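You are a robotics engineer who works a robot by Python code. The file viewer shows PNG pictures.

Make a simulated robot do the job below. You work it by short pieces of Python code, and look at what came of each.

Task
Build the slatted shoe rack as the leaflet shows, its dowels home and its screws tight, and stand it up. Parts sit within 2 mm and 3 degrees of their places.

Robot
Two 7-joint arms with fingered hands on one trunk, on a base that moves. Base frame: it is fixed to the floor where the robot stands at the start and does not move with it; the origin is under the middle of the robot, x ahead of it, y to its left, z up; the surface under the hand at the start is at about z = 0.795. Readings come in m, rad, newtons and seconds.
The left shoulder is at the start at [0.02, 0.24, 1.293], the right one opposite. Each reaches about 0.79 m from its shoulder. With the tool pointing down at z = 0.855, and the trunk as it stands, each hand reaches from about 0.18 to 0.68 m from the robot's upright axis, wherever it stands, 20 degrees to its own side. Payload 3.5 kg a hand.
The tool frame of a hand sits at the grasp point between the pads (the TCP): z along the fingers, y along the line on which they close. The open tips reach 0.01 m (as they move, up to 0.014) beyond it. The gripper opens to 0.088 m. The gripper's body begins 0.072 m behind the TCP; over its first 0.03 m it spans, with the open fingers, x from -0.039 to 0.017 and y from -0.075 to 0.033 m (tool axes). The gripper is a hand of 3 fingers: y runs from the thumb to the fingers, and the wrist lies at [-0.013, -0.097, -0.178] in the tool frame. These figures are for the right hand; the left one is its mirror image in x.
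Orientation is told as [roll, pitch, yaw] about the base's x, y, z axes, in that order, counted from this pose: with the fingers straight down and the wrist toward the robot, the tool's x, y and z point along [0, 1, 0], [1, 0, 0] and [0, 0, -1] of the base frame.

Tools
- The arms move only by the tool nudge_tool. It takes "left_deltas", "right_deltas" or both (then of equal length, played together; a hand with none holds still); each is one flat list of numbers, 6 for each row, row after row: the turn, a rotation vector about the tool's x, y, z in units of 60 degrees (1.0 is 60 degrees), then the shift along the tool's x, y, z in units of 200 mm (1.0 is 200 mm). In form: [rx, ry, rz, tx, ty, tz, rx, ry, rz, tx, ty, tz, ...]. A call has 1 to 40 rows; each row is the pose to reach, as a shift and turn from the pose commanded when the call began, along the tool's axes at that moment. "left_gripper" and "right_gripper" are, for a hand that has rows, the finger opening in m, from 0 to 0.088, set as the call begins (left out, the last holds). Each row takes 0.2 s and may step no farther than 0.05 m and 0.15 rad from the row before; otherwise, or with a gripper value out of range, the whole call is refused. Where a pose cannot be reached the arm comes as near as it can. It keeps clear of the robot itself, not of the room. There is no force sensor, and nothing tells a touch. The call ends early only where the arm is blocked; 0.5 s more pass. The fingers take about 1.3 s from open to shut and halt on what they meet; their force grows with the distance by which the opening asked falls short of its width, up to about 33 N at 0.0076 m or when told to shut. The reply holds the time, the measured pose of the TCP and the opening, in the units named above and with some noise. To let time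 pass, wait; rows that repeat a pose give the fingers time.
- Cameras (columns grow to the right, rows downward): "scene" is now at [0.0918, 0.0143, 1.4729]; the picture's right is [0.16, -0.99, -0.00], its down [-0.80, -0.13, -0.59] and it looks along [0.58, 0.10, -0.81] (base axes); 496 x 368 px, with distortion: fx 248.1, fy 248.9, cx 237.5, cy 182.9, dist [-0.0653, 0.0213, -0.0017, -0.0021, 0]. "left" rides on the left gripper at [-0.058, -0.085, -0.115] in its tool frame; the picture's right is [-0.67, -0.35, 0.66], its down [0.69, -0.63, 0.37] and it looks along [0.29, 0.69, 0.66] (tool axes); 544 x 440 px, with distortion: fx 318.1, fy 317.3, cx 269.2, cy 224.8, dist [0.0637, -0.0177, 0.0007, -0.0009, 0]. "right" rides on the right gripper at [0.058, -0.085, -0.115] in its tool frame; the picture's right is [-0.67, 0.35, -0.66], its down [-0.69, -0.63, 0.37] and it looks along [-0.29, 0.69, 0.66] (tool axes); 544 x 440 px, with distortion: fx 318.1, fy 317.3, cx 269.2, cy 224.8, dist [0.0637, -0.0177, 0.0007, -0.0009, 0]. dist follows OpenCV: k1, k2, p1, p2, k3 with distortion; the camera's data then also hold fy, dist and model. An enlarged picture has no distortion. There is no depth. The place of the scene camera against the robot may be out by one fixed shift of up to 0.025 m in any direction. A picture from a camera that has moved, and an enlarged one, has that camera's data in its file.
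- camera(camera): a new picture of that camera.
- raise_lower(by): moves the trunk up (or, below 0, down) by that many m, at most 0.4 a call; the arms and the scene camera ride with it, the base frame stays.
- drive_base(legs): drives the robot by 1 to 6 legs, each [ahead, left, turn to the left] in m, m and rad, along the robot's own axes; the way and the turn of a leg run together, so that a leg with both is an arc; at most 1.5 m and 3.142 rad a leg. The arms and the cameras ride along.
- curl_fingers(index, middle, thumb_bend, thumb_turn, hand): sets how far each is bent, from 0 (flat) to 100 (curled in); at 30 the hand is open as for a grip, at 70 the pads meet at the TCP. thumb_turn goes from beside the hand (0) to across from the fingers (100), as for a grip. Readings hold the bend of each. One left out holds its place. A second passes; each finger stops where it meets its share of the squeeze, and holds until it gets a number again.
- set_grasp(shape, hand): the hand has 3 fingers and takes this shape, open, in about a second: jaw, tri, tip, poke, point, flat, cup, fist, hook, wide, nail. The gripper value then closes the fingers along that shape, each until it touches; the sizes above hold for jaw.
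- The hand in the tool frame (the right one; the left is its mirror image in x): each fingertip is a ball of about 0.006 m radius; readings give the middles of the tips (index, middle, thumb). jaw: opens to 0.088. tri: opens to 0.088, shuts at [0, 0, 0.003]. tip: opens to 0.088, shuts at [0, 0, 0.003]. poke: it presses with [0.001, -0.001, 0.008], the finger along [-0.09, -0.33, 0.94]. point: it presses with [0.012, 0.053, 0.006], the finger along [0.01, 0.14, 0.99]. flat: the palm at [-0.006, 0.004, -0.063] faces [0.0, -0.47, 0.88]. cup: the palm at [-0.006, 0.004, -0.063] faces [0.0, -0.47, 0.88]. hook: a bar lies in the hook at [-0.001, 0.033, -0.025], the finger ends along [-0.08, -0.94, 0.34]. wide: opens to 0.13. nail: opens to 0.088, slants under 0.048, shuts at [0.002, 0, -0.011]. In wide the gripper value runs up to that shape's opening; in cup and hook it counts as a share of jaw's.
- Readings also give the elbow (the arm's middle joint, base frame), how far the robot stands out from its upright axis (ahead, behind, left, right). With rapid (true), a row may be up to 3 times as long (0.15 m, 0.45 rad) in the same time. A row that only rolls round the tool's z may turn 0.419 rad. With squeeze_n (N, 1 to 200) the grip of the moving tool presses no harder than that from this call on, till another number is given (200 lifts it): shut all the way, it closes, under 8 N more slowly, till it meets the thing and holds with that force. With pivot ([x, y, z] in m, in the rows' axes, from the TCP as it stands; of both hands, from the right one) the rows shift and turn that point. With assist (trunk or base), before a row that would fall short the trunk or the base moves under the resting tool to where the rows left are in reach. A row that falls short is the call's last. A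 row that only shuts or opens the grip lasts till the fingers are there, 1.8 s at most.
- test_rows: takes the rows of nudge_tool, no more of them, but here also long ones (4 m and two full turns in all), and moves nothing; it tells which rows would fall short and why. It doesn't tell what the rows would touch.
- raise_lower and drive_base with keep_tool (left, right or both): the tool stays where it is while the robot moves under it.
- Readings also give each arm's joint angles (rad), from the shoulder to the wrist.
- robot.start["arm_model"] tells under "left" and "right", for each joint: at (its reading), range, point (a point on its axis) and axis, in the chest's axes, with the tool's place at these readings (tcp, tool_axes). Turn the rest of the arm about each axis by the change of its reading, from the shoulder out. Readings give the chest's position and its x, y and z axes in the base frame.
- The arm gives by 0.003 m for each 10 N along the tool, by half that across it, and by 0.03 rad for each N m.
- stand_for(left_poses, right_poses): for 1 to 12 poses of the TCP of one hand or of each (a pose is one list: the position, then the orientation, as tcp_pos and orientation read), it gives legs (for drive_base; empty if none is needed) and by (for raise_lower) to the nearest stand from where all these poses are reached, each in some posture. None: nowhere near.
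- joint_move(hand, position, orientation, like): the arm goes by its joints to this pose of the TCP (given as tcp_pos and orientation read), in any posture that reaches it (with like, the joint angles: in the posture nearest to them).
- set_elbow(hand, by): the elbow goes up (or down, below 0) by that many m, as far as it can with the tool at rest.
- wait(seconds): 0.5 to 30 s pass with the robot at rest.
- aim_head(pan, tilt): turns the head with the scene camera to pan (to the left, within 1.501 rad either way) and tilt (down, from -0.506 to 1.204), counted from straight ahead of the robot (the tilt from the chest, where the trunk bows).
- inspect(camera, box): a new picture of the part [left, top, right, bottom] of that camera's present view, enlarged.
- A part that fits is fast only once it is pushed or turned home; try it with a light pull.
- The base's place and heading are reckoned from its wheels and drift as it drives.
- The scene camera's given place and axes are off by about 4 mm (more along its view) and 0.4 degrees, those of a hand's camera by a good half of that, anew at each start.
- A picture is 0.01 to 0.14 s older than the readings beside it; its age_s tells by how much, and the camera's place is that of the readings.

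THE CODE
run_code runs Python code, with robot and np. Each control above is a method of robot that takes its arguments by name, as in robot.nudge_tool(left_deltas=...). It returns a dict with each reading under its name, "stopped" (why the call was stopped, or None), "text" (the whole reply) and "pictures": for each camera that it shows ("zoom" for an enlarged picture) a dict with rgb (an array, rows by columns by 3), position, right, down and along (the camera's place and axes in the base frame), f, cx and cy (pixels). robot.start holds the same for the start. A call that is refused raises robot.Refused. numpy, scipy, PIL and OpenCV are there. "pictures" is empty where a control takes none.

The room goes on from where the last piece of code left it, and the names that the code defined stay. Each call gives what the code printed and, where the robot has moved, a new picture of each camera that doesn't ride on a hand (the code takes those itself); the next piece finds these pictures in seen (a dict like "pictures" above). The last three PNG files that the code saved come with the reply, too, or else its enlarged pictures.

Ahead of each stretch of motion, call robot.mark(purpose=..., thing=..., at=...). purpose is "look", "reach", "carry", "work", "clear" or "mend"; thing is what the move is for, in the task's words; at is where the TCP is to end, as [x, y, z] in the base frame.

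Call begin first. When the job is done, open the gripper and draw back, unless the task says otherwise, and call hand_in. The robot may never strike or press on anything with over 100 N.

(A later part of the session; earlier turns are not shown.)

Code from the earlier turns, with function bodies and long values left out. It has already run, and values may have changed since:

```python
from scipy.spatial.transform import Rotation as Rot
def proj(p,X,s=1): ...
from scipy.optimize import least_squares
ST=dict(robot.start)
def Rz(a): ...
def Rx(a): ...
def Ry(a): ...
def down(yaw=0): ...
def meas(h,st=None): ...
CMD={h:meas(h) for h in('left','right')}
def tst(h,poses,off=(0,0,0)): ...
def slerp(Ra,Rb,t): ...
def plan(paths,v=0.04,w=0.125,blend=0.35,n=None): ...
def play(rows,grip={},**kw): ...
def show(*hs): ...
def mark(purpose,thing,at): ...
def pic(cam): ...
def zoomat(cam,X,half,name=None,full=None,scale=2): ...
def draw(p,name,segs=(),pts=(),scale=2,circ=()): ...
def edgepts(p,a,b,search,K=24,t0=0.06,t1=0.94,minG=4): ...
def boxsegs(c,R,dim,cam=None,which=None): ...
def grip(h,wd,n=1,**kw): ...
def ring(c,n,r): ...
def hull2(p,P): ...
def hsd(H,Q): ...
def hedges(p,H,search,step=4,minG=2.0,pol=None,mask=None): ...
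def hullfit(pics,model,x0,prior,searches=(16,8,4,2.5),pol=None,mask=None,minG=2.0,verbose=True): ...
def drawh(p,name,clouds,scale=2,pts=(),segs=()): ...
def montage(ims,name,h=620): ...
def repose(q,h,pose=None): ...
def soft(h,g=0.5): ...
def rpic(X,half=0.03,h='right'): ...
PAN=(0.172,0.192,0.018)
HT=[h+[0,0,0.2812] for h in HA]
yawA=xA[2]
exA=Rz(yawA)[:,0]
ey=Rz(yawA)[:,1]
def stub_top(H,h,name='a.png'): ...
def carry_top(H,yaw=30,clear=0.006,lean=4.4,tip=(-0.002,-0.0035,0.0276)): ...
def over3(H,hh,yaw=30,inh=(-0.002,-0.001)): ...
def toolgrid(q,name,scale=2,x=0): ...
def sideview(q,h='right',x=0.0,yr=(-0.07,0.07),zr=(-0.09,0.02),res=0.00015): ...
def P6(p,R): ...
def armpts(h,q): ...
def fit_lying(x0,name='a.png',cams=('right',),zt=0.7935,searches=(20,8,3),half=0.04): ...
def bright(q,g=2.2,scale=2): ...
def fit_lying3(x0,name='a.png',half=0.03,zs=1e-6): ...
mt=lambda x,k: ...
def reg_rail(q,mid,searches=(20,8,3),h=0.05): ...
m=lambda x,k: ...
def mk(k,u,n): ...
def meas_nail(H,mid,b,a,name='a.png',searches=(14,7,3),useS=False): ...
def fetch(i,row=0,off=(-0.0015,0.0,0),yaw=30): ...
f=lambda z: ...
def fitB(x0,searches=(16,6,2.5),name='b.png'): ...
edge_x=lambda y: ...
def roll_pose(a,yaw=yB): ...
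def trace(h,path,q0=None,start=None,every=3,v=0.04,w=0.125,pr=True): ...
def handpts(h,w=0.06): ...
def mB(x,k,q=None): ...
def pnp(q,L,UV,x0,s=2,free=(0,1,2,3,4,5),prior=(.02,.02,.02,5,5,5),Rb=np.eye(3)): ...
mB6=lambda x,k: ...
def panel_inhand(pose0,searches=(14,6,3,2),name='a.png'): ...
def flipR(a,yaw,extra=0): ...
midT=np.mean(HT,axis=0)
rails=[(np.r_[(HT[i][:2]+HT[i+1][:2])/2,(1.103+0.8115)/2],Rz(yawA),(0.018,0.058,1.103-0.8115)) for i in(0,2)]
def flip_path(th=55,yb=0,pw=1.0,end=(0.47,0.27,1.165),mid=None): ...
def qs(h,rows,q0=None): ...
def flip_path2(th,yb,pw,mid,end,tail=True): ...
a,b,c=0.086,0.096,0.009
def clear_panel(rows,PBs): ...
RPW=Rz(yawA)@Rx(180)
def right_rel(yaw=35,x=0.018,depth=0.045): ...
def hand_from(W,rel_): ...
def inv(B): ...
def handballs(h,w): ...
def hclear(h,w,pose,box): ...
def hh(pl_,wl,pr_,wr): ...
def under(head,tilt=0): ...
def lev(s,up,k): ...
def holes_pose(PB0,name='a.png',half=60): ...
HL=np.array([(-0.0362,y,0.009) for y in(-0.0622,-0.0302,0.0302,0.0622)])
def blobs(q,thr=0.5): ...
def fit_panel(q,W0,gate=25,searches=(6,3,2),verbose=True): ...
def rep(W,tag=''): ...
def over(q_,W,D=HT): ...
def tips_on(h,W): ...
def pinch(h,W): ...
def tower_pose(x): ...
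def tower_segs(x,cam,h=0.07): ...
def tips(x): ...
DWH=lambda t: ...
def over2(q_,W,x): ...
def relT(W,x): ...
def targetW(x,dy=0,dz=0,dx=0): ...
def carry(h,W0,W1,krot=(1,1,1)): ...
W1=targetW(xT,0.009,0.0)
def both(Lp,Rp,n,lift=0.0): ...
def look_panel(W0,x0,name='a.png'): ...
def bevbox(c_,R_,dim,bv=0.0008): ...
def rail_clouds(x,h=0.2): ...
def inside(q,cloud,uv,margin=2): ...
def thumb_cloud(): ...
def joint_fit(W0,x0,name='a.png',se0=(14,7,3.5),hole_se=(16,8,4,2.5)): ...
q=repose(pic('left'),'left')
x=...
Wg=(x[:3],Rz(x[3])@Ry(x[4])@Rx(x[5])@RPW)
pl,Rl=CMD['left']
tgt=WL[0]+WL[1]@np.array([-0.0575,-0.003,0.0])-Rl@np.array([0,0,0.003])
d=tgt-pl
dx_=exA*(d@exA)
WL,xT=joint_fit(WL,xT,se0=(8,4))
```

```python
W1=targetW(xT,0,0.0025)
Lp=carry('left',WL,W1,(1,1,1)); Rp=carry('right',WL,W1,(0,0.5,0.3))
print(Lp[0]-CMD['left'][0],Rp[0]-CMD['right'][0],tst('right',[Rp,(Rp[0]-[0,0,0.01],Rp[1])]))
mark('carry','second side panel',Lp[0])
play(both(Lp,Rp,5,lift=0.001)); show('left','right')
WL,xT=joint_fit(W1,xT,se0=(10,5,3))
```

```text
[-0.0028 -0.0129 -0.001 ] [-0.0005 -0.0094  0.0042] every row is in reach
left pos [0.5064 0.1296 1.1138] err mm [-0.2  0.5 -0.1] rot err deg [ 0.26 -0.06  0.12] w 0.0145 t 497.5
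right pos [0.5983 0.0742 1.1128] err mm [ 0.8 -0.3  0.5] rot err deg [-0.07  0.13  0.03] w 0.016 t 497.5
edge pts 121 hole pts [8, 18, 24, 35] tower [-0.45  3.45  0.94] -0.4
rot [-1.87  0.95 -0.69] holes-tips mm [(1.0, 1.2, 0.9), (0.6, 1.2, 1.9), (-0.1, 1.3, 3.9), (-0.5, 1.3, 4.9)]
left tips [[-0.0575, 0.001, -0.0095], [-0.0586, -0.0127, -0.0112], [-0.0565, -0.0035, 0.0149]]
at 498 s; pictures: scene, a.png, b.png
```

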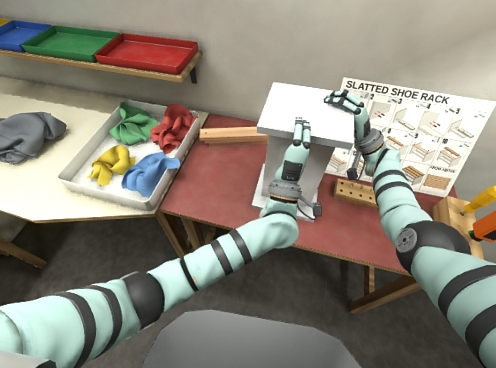

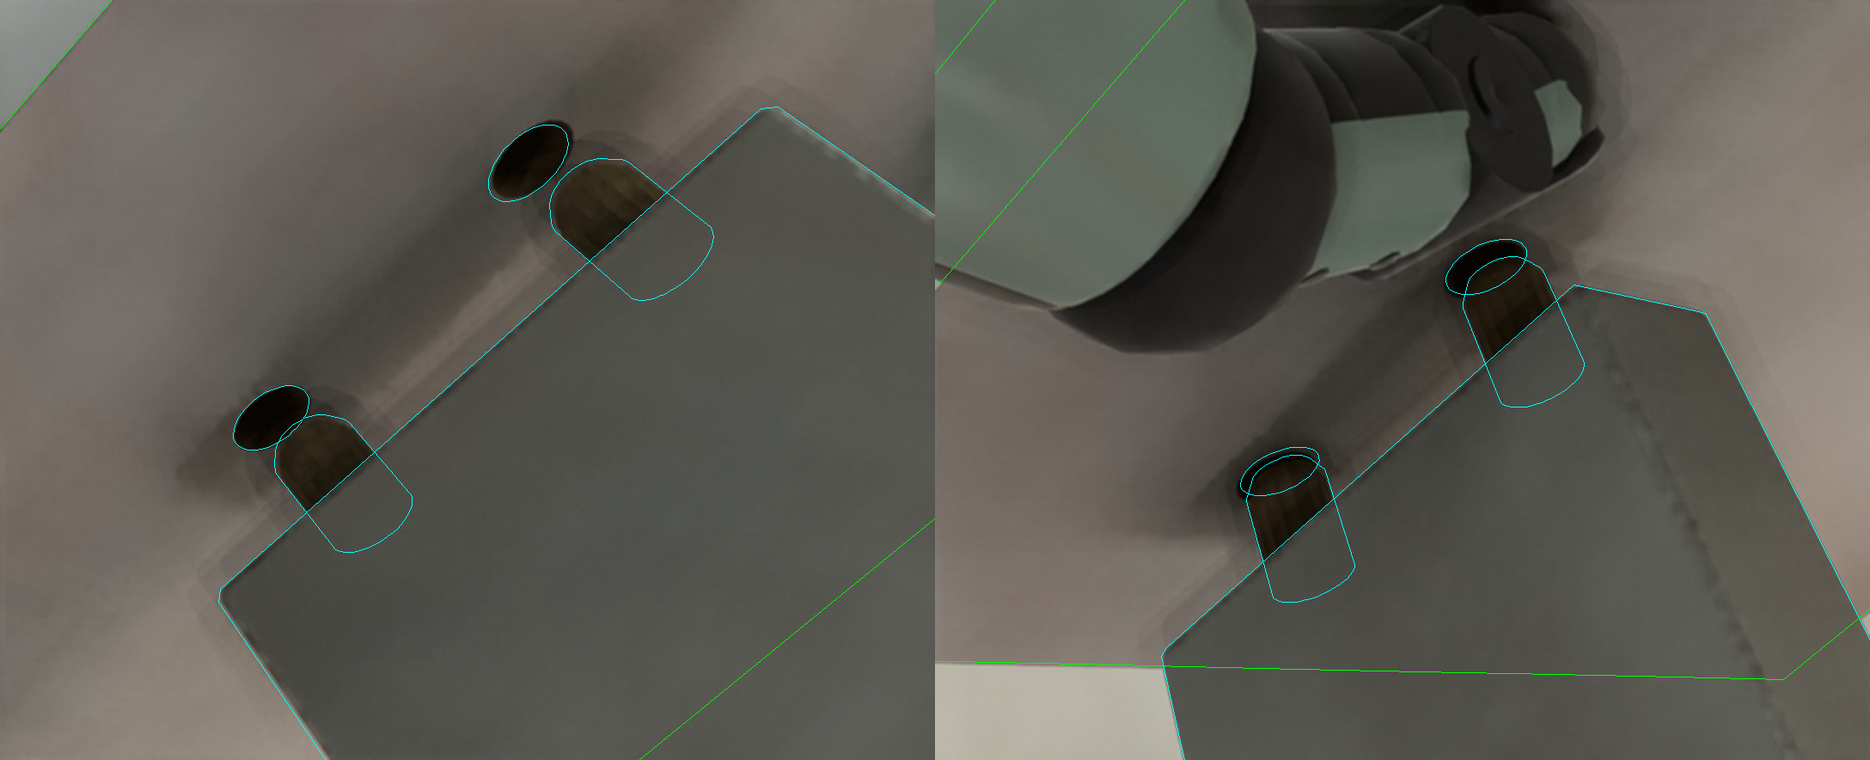

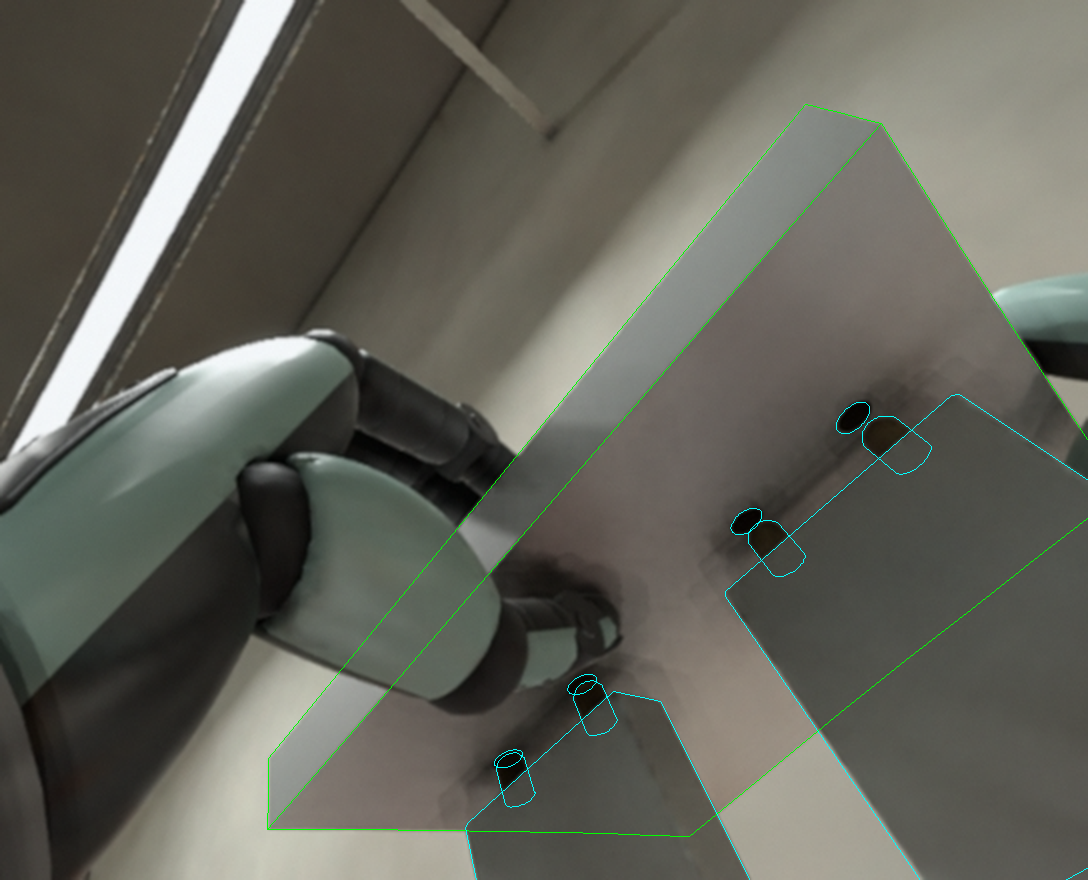

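```python
qR=repose(pic('right'),'right'); zR=rpic(HT[3]+[0,0.005,0.005],0.03,'right')
xR=hullfit([zR],lambda x,k:[rail_clouds(np.r_[x,xT[3]],0.04)[1]],np.array([-0.002,0.0,-0.001]),[.003,.003,.003],searches=(30,14,6,3),minG=0.6); print(xR)
xR=np.r_[xR,xT[3]]; WRr=(WL[0]+xR[:3]-xT[:3],WL[1])
ov=lambda q_:drawh(q_,None,[ring(WRr[0]+WRr[1]@h,WRr[1][:,2],0.004) for h in HL[2:]]+[DWH(t) for t in tips(xR)[2:]]+rail_clouds(xR,0.04)[1:],segs=boxsegs(*WRr,PAN,cam=qR['position']))
montage([ov(zR),ov(qR)],'a.png',h=760); print(Rz(-yawA)@(qR['position']-HT[3]))
```

```text
inliers [[(149, 183)]]
[ 0.0004 -0.0006 -0.0024]
[-0.0136 -0.0606 -0.073 ]
at 498 s; pictures: a.png
```

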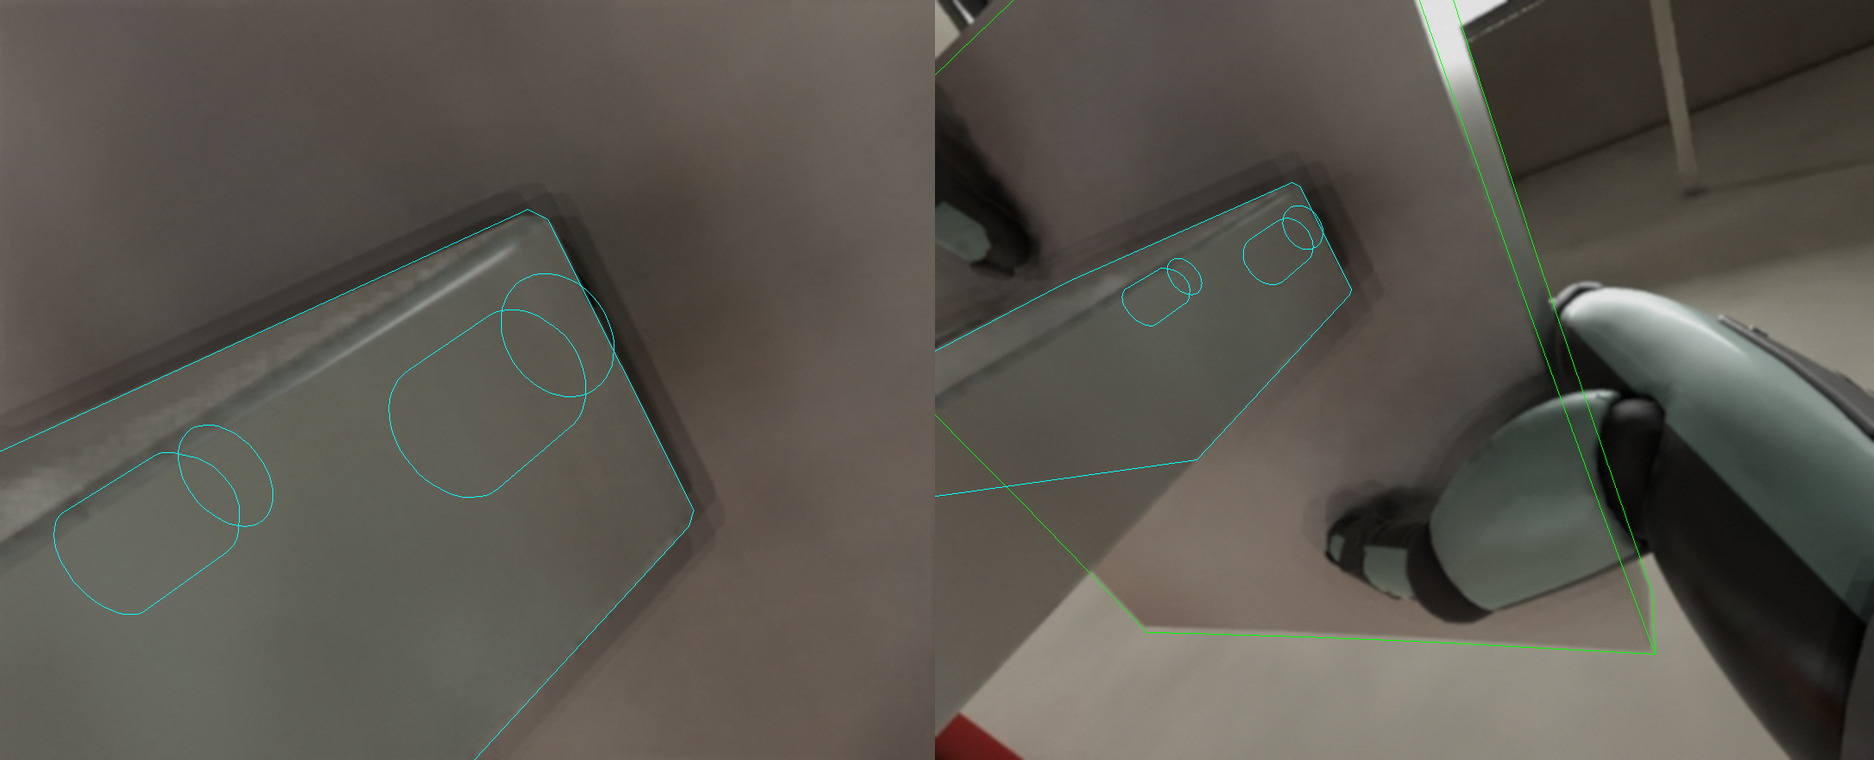

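```python
W1=targetW(xT,-0.0001,0.0015,0.0003)
Lp=carry('left',WL,W1,(1.5,1,1)); Rp=carry('right',WL,W1,(0.5,0.5,0.3)); Rp=(Rp[0]+ey*0.0004,Rp[1])
print(Lp[0]-CMD['left'][0],Rp[0]-CMD['right'][0])
rows=both(Lp,Rp,2)
for dz in(0.0015,0.003,0.0045,0.005):
    rows['left'].append((Lp[0]-[0,0,dz],Lp[1])); rows['right'].append((Rp[0]-[0,0,dz],Rp[1]))
play(rows); show('left','right'); print(ST['left_fingertips'],ST['right_fingertips'])
WL,xT=joint_fit(targetW(xT,0,-0.0015),xT,se0=(10,5,3,2.5),hole_se=())
```

```text
[-0.0003 -0.0018 -0.0017] [ 0.0004 -0.0003 -0.0015]
left pos [0.5063 0.1281 1.1074] err mm [0.1 0.8 0.3] rot err deg [ 0.03 -0.01  0.07] w 0.0145 t 499.4
right pos [0.5987 0.0735 1.1069] err mm [ 0.8 -0.7  1. ] rot err deg [0.18 0.11 0.19] w 0.0155 t 499.4
[[-0.004, 0.0129, 0.0029], [0.0098, 0.0125, 0.0027], [0.0002, -0.0124, 0.0023]] [[0.0053, 0.0149, 0.003], [-0.0096, 0.0133, 0.0038], [0.0, -0.0131, 0.0017]]
edge pts 127 hole pts [] tower [-1.62  3.32  0.26] -0.13
rot [0.07 0.32 0.02] holes-tips mm [(1.3, 0.4, -1.7), (1.4, 0.4, -1.7), (1.4, 0.4, -1.8), (1.4, 0.4, -1.8)]
left tips [[-0.0576, 0.0016, -0.0094], [-0.0587, -0.0122, -0.0096], [-0.0565, -0.0039, 0.0156]]
at 499 s; pictures: scene, a.png, b.png
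```

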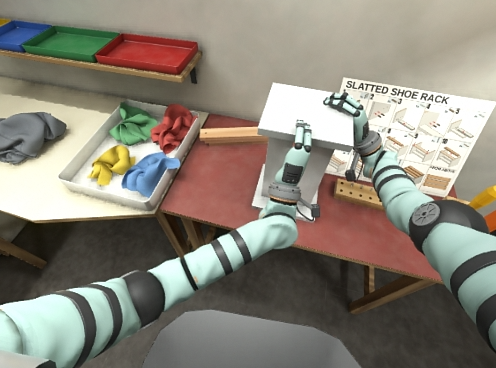

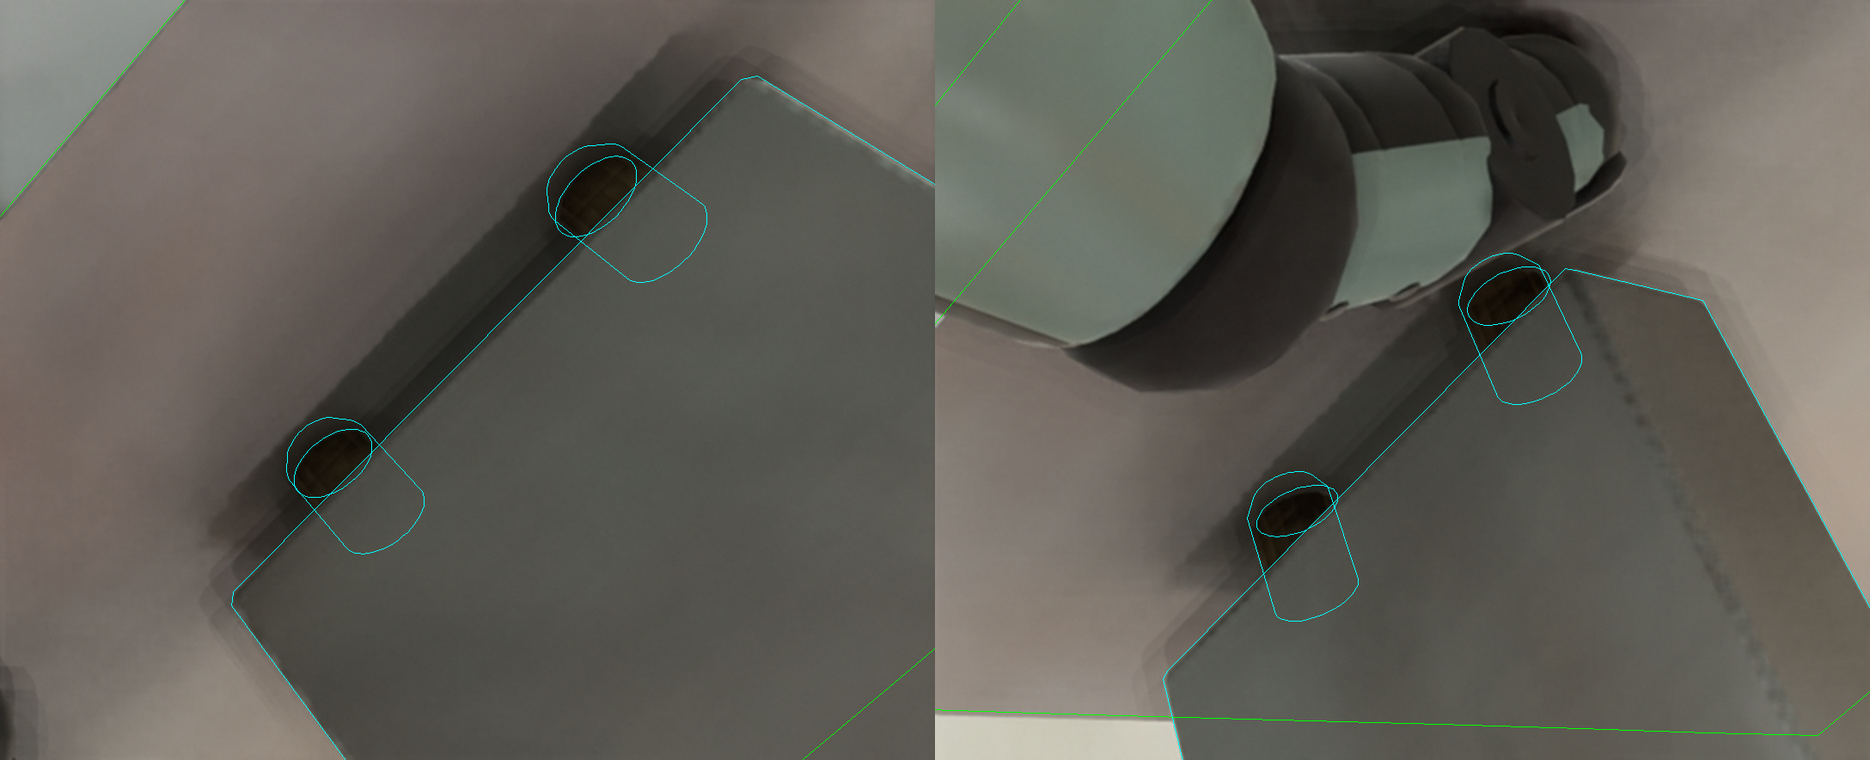

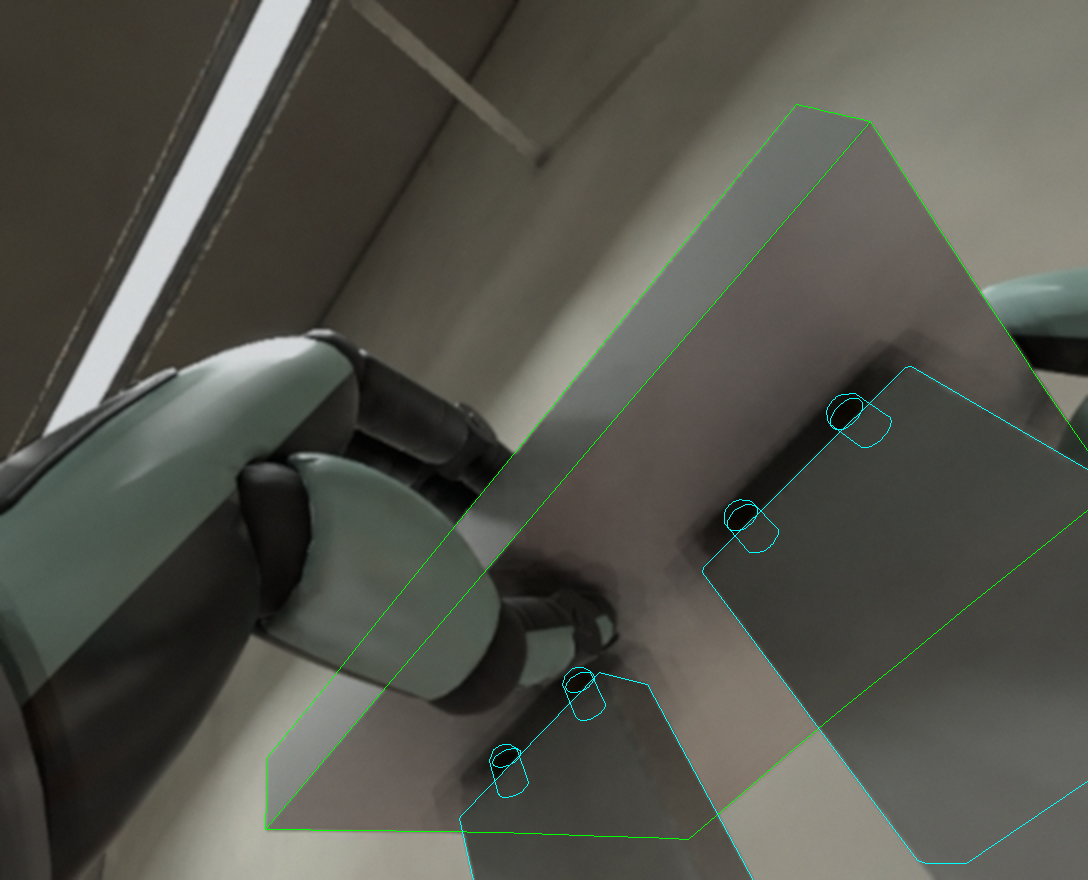

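```python
pl,Rl=CMD['left']; pr0,Rr0=CMD['right']
mark('work','second side panel',pl-[0,0,0.003])
play({'left':[(pl-[0,0,d],Rl) for d in(0.002,0.005,0.008,0.010)],'right':[(pr0-[0,0,0.55*d],Rr0) for d in(0.002,0.005,0.008,0.010)]}); show('left','right'); print(ST['left_fingertips'],ST['right_fingertips'])
WL,xT=joint_fit((WL[0]+[0,0,-0.001]+(CMD['left'][0]-meas('left')[0]),WL[1]),xT+np.r_[CMD['left'][0]-meas('left')[0],0],se0=(12,6,3,2.5),hole_se=())
```

```text
clock: 500.5
left_tcp_pos: [0.5053, 0.1278, 1.1048]
left_orientation: [2.631, -1.477, -2.671]
left_grip_width: 0.0153
left_shape: jaw
left_bend: [61.0, 62.0, 65.0, 100.0]
left_fingertips: [[-0.0047, 0.0165, 0.0035], [0.0103, 0.0147, 0.0039], [0.0008, -0.0096, 0.0005]]
left_joint angles: [0.421, -0.016, -0.808, 1.311, 0.628, 1.216, -1.415]
left_elbow: [0.1493, 0.3706, 1.0217]
right_tcp_pos: [0.5984, 0.0735, 1.1058]
right_orientation: [-2.59, -1.481, -2.55]
right_grip_width: 0.0154
right_shape: jaw
right_bend: [63.0, 64.0, 64.0, 100.0]
right_fingertips: [[0.0053, 0.0149, 0.003], [-0.0096, 0.0133, 0.0038], [-0.0012, -0.012, 0.0019]]
right_joint angles: [1.0, 0.119, 0.778, 0.185, 2.539, -2.042, -1.484]
right_elbow: [0.2959, -0.079, 1.1448]
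right hand out of reach, approached as far as the arm can: row 3 (row 3: the arm is stretched; short by 0.004 m and 0.0 rad)
left joints allow a turn about the tool's z of: [1.396, -0.349]
right joints allow a turn about the tool's z of: [0.0, 0.0]
trunk travel left (down, up): [-0.367, 0.088]
robot x, y, heading: [0.0003, 0.1664, 0.005]
stands out: [0.613, 0.23, 0.302, 0.312]
chest position: [-0.0211, 0.1656, 1.2915]
chest axes: [[0.9997, 0.0031, -0.0234], [-0.0031, 1.0, 0.0003], [0.0234, -0.0002, 0.9997]]
head pan, tilt: [0.161, 0.918]
left pos [0.5053 0.1278 1.1048] err mm [0. 0. 0.] rot err deg [0. 0. 0.] w 0.0153 t 500.5
right pos [0.5984 0.0735 1.1058] err mm [0. 0. 0.] rot err deg [0. 0. 0.] w 0.0154 t 500.5
[[-0.0047, 0.0165, 0.0035], [0.0103, 0.0147, 0.0039], [0.0008, -0.0096, 0.0005]] [[0.0053, 0.0149, 0.003], [-0.0096, 0.0133, 0.0038], [-0.0012, -0.012, 0.0019]]
edge pts 126 hole pts [] tower [-2.67  3.21  2.05] -0.26
rot [0.17 0.01 0.  ] holes-tips mm [(1.3, 0.5, -2.8), (1.3, 0.5, -2.9), (1.3, 0.5, -3.1), (1.3, 0.5, -3.2)]
left tips [[-0.0571, 0.0019, -0.0102], [-0.0576, -0.0132, -0.0091], [-0.0584, -0.0047, 0.0158]]
at 500 s; pictures: scene, a.png, b.png
```

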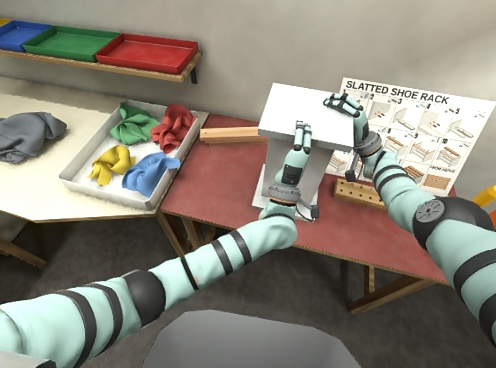

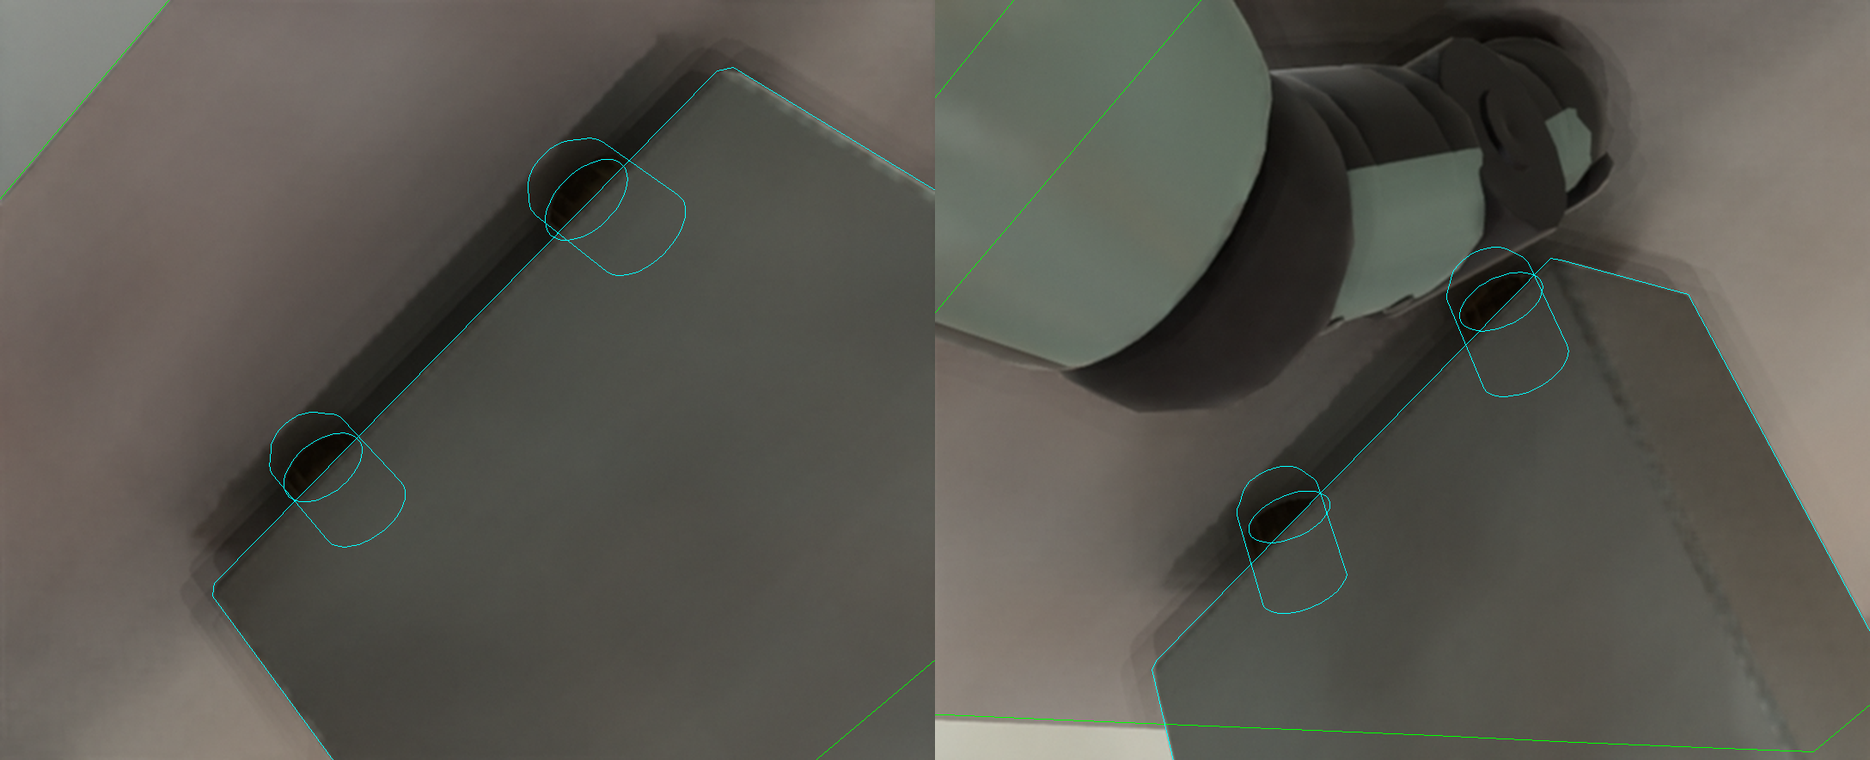

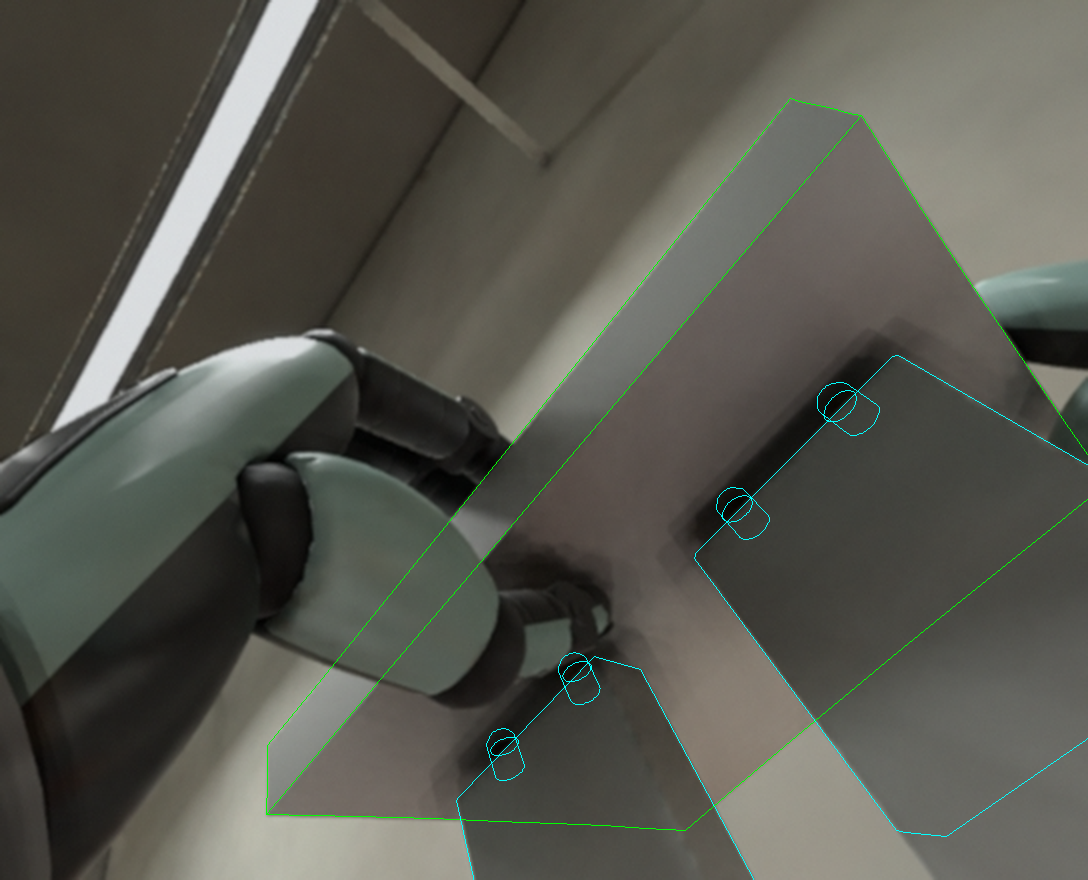

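```python
CMD['left']=(pl-[0,0,0.008],Rl)
pr1,Rr1=CMD['right']
topB=1.0927+0.018+0.0068
PR=midT-ey*0.055; PR[2]=topB; PLp=midT+ey*0.055; PLp[2]=topB
RdR=down(35); RdL=down(-45)
tR=PR+[0,-0.001,0.009-0.002]
path=[(pr1-Rr1[:,2]*0.082+[0,0,0.002],Rr1),(pr1-Rr1[:,2]*0.10+[0,0,0.05],slerp(Rr1,RdR,0.3)),(tR+[0,-0.02,0.05],slerp(Rr1,RdR,0.85)),(tR+[0,0,0.008],RdR)]
q,rows=trace('right',path)
Wn=targetW(np.zeros(4),0,-0.0035)
print([(hclear('right',0.045,r_,(Wn[0]+[0,0,-0.002],Wn[1],PAN))[0],hclear('right',0.045,r_,rails[1])[0],hh(CMD['left'],0.018,r_,0.045)) for r_ in rows])
print(tst('right',rows+[(tR-[0,0,0.03],RdR)]))
```

```text
0 [0.593 0.062 1.105] [ 1.01  0.16  0.79  0.12  2.56 -2.08 -1.48] elbow [ 0.3  -0.09  1.15] 
1 [0.582 0.038 1.104] [ 2.24  2.57  1.5   0.03  2.86 -2.86 -3.  ] elbow [-0.14 -0.31  1.26] ERR 1.185
2 [0.567 0.004 1.106] [ 2.97  2.57  2.29  0.03  2.86 -2.86 -0.66] elbow [ 0.   -0.33  1.19] ERR 1.209
3 [ 0.562 -0.006  1.117] [ 2.97  2.57  2.24  0.03  2.86 -2.86 -0.8 ] elbow [ 0.   -0.33  1.19] ERR 1.180
4 [ 0.56  -0.01   1.128] [ 2.97  2.57  2.21  0.03  2.86 -2.86 -0.93] elbow [ 0.   -0.33  1.19] ERR 1.153
5 [ 0.558 -0.013  1.138] [ 2.97  2.57  2.19  0.03  2.86 -2.86 -1.05] elbow [-0.   -0.33  1.19] ERR 1.129
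6 [ 0.556 -0.012  1.146] [ 2.97  2.57  2.16  0.03  2.86 -2.86 -1.18] elbow [-0.   -0.33  1.19] ERR 1.108
7 [ 0.552 -0.008  1.152] [ 2.97  2.57  2.14  0.03  2.86 -2.86 -1.3 ] elbow [-0.   -0.33  1.19] ERR 1.090
8 [ 0.548 -0.001  1.155] [ 2.97  2.57  2.12  0.03  2.86 -2.86 -1.42] elbow [-0.   -0.33  1.19] ERR 1.077
9 [0.544 0.007 1.159] [ 2.97  2.57  2.1   0.03  2.86 -2.86 -1.54] elbow [-0.   -0.33  1.19] ERR 1.066
10 [0.54  0.014 1.162] [ 2.97  2.57  2.08  0.03  2.86 -2.86 -1.65] elbow [-0.   -0.33  1.19] ERR 1.059
11 [0.535 0.022 1.165] [ 2.97  2.57  2.06  0.03  2.86 -2.86 -1.75] elbow [-0.   -0.33  1.19] ERR 1.055
12 [0.531 0.03  1.169] [ 2.97  2.57  2.05  0.03  2.86 -2.86 -1.85] elbow [-0.   -0.33  1.19] ERR 1.054
13 [0.527 0.038 1.172] [ 2.97  2.57  2.03  0.03  2.86 -2.86 -1.94] elbow [-0.   -0.33  1.19] ERR 1.056
14 [0.524 0.046 1.166] [ 2.97  2.57  2.02  0.03  2.86 -2.86 -2.02] elbow [-0.   -0.33  1.19] ERR 1.062
15 [0.524 0.055 1.15 ] [ 2.97  2.57  2.01  0.03  2.86 -2.86 -2.08] elbow [-0.01 -0.33  1.19] ERR 1.071
16 [0.524 0.06  1.138] [ 2.97  2.57  2.    0.03  2.86 -2.86 -2.11] elbow [-0.01 -0.33  1.19] ERR 1.077
17 [0.524 0.063 1.132] [ 2.97  2.57  1.99  0.03  2.86 -2.86 -2.13] elbow [-0.01 -0.33  1.19] ERR 1.081
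max joint step 2.4
[(6, 38, 86), (10, 43, 94), (15, 46, 114), (20, 52, 122), (25, 56, 126), (31, 59, 129), (33, 60, 129), (33, 59, 125), (30, 56, 118), (29, 53, 111), (29, 52, 103), (31, 52, 96), (34, 54, 90), (39, 57, 83), (36, 52, 72), (23, 37, 55), (13, 28, 45), (7, 22, 42)]
every row is in reach
at 500 s; pictures: scene
```

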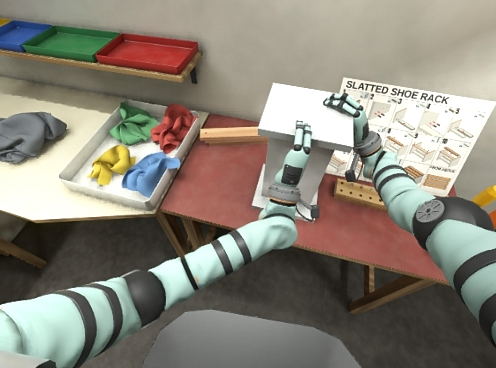

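```python
mark('reach','second side panel',tR)
pl1=(pl-[0,0,0.0025],Rl)
play({'left':[(pl-[0,0,0.005],Rl),pl1,pl1],'right':[(pr1+[0,0,0.001],Rr1),(pr1+[0,0,0.002]-Rr1[:,2]*0.001,Rr1),(pr1+[0,0,0.002]-Rr1[:,2]*0.003,Rr1)]},{'right':0.042}); show('left','right'); print(ST['right_fingertips'],ST['left_fingertips'],ST['right_joint angles'])
WL,xT=joint_fit((WL[0]+[0.0015,0,-0.0015],WL[1]),xT+[0.0015,0,-0.0015,0],se0=(12,6,3,2.5),hole_se=())
```

```text
left pos [0.5051 0.1281 1.1059] err mm [-1.1  0.8  1.3] rot err deg [-0.04 -0.05  0.01] w 0.0149 t 501.6
right pos [0.5952 0.0702 1.1076] err mm [-2.  -0.6  0. ] rot err deg [-0.01 -0.01 -0.  ] w 0.0364 t 501.6
[[0.0047, 0.0257, 0.0025], [-0.0088, 0.027, 0.003], [0.0002, -0.0262, 0.0029]] [[-0.0052, 0.0139, 0.0027], [0.0093, 0.0146, 0.0026], [-0.0002, -0.0109, 0.0021]] [0.935, 0.058, 0.775, 0.379, 2.517, -2.002, -1.407]
edge pts 131 hole pts [] tower [-1.31  2.86  0.09] -0.09
rot [ 0.17  0.16 -0.1 ] holes-tips mm [(1.1, 0.3, -3.2), (1.0, 0.3, -3.3), (0.9, 0.3, -3.5), (0.9, 0.3, -3.6)]
left tips [[-0.0577, 0.0024, -0.0097], [-0.0588, -0.0121, -0.011], [-0.0568, -0.0039, 0.0148]]
at 502 s; pictures: scene, a.png, b.png
```

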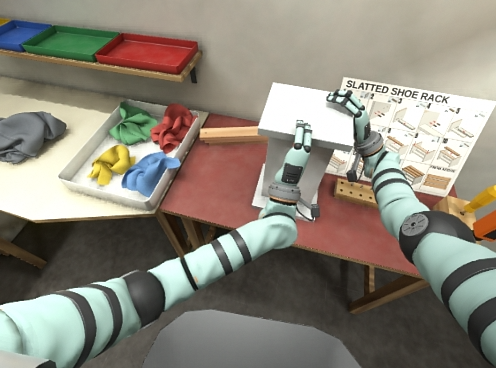

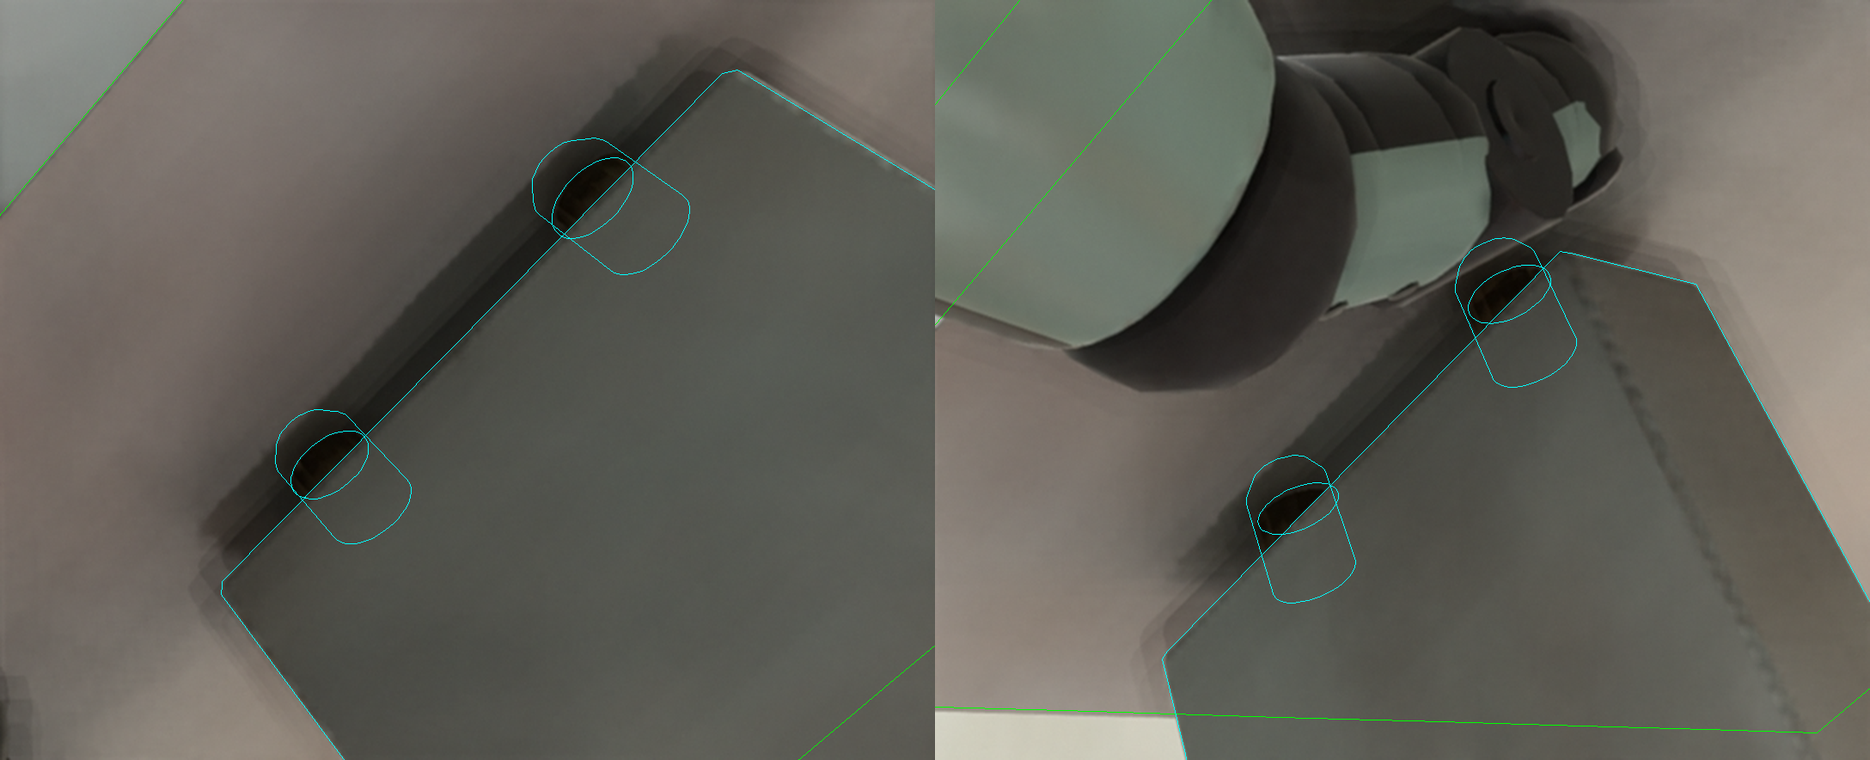

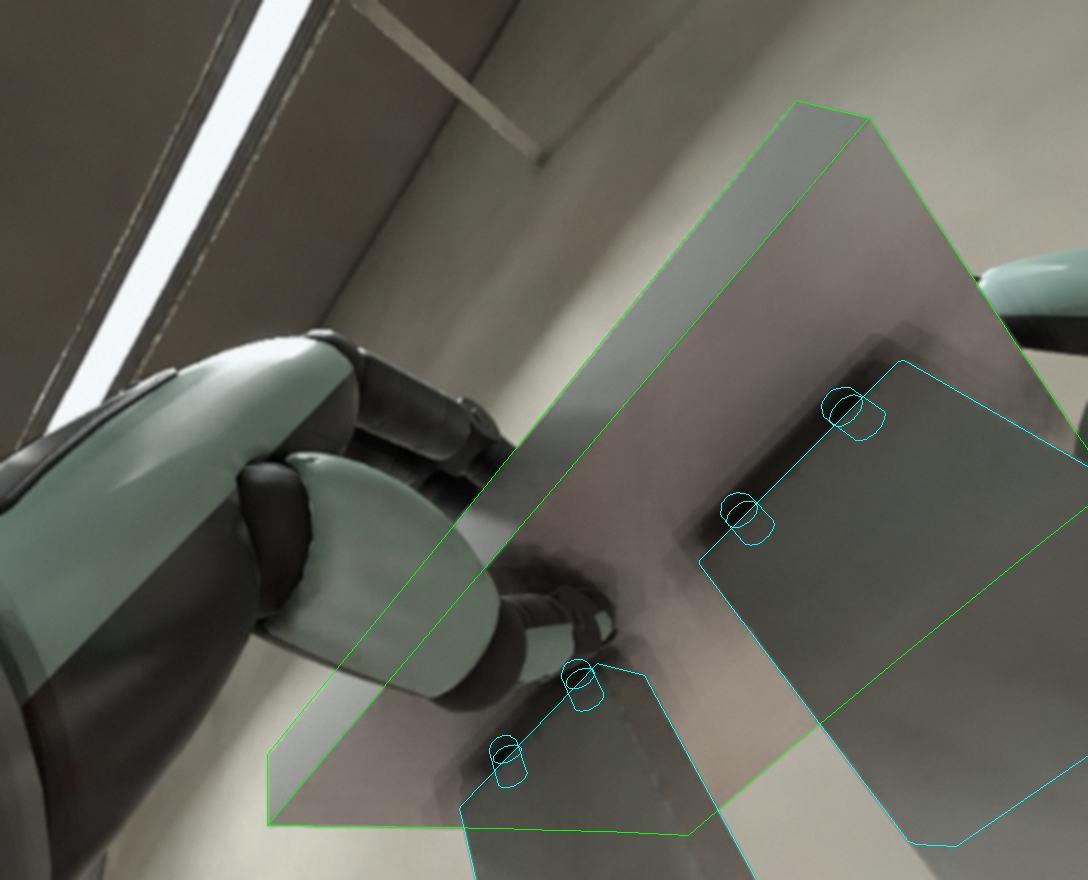

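```python
soft('right',0.7); pr1,Rr1=CMD['right']
path=[(pr1-Rr1[:,2]*0.082+[0,0,0.001],Rr1),(pr1-Rr1[:,2]*0.10+[0,0,0.05],slerp(Rr1,RdR,0.3)),(tR+[0,-0.02,0.05],slerp(Rr1,RdR,0.85)),(tR+[0,0,0.008],RdR)]
rows=plan({'right':path})['right']; s=tst('right',rows); print(s,len(rows)); assert s.startswith('every')
play({'right':rows[:8]}); play({'right':rows[8:]},{'right':0.0}); show('right','left'); print(ST['right_fingertips'],ST['right_joint angles'])
qS=zoomat('scene',[0.55,0.11,1.11],0.14); Wn=targetW(np.zeros(4),0,-0.0038)
p,R=CMD['right']; draw(qS,'a.png',segs=boxsegs(*Wn,PAN,cam=qS['position']),pts=[p+R@np.array(t) for t in ST['right_fingertips']]+[PR])
qR=repose(pic('right'),'right'); draw(qR,'b.png',segs=boxsegs(*Wn,PAN,cam=qR['position']),pts=[PR]);
```

```text
every row is in reach 18
right pos [0.5238 0.0637 1.1326] err mm [-0.   1.   0.1] rot err deg [ 0.1  -0.14  0.07] w 0.0001 t 506.8
left pos [0.5051 0.1276 1.1062] err mm [-1.1  0.3  1.6] rot err deg [ 0.05 -0.07  0.13] w 0.0149 t 506.8
[[0.0043, -0.0047, -0.0005], [-0.0086, 0.0019, 0.0027], [-0.001, 0.0076, -0.0022]] [0.878, 0.471, -0.354, 1.745, 1.433, -1.972, 0.829]
at 507 s; pictures: scene, a.png, b.png
```

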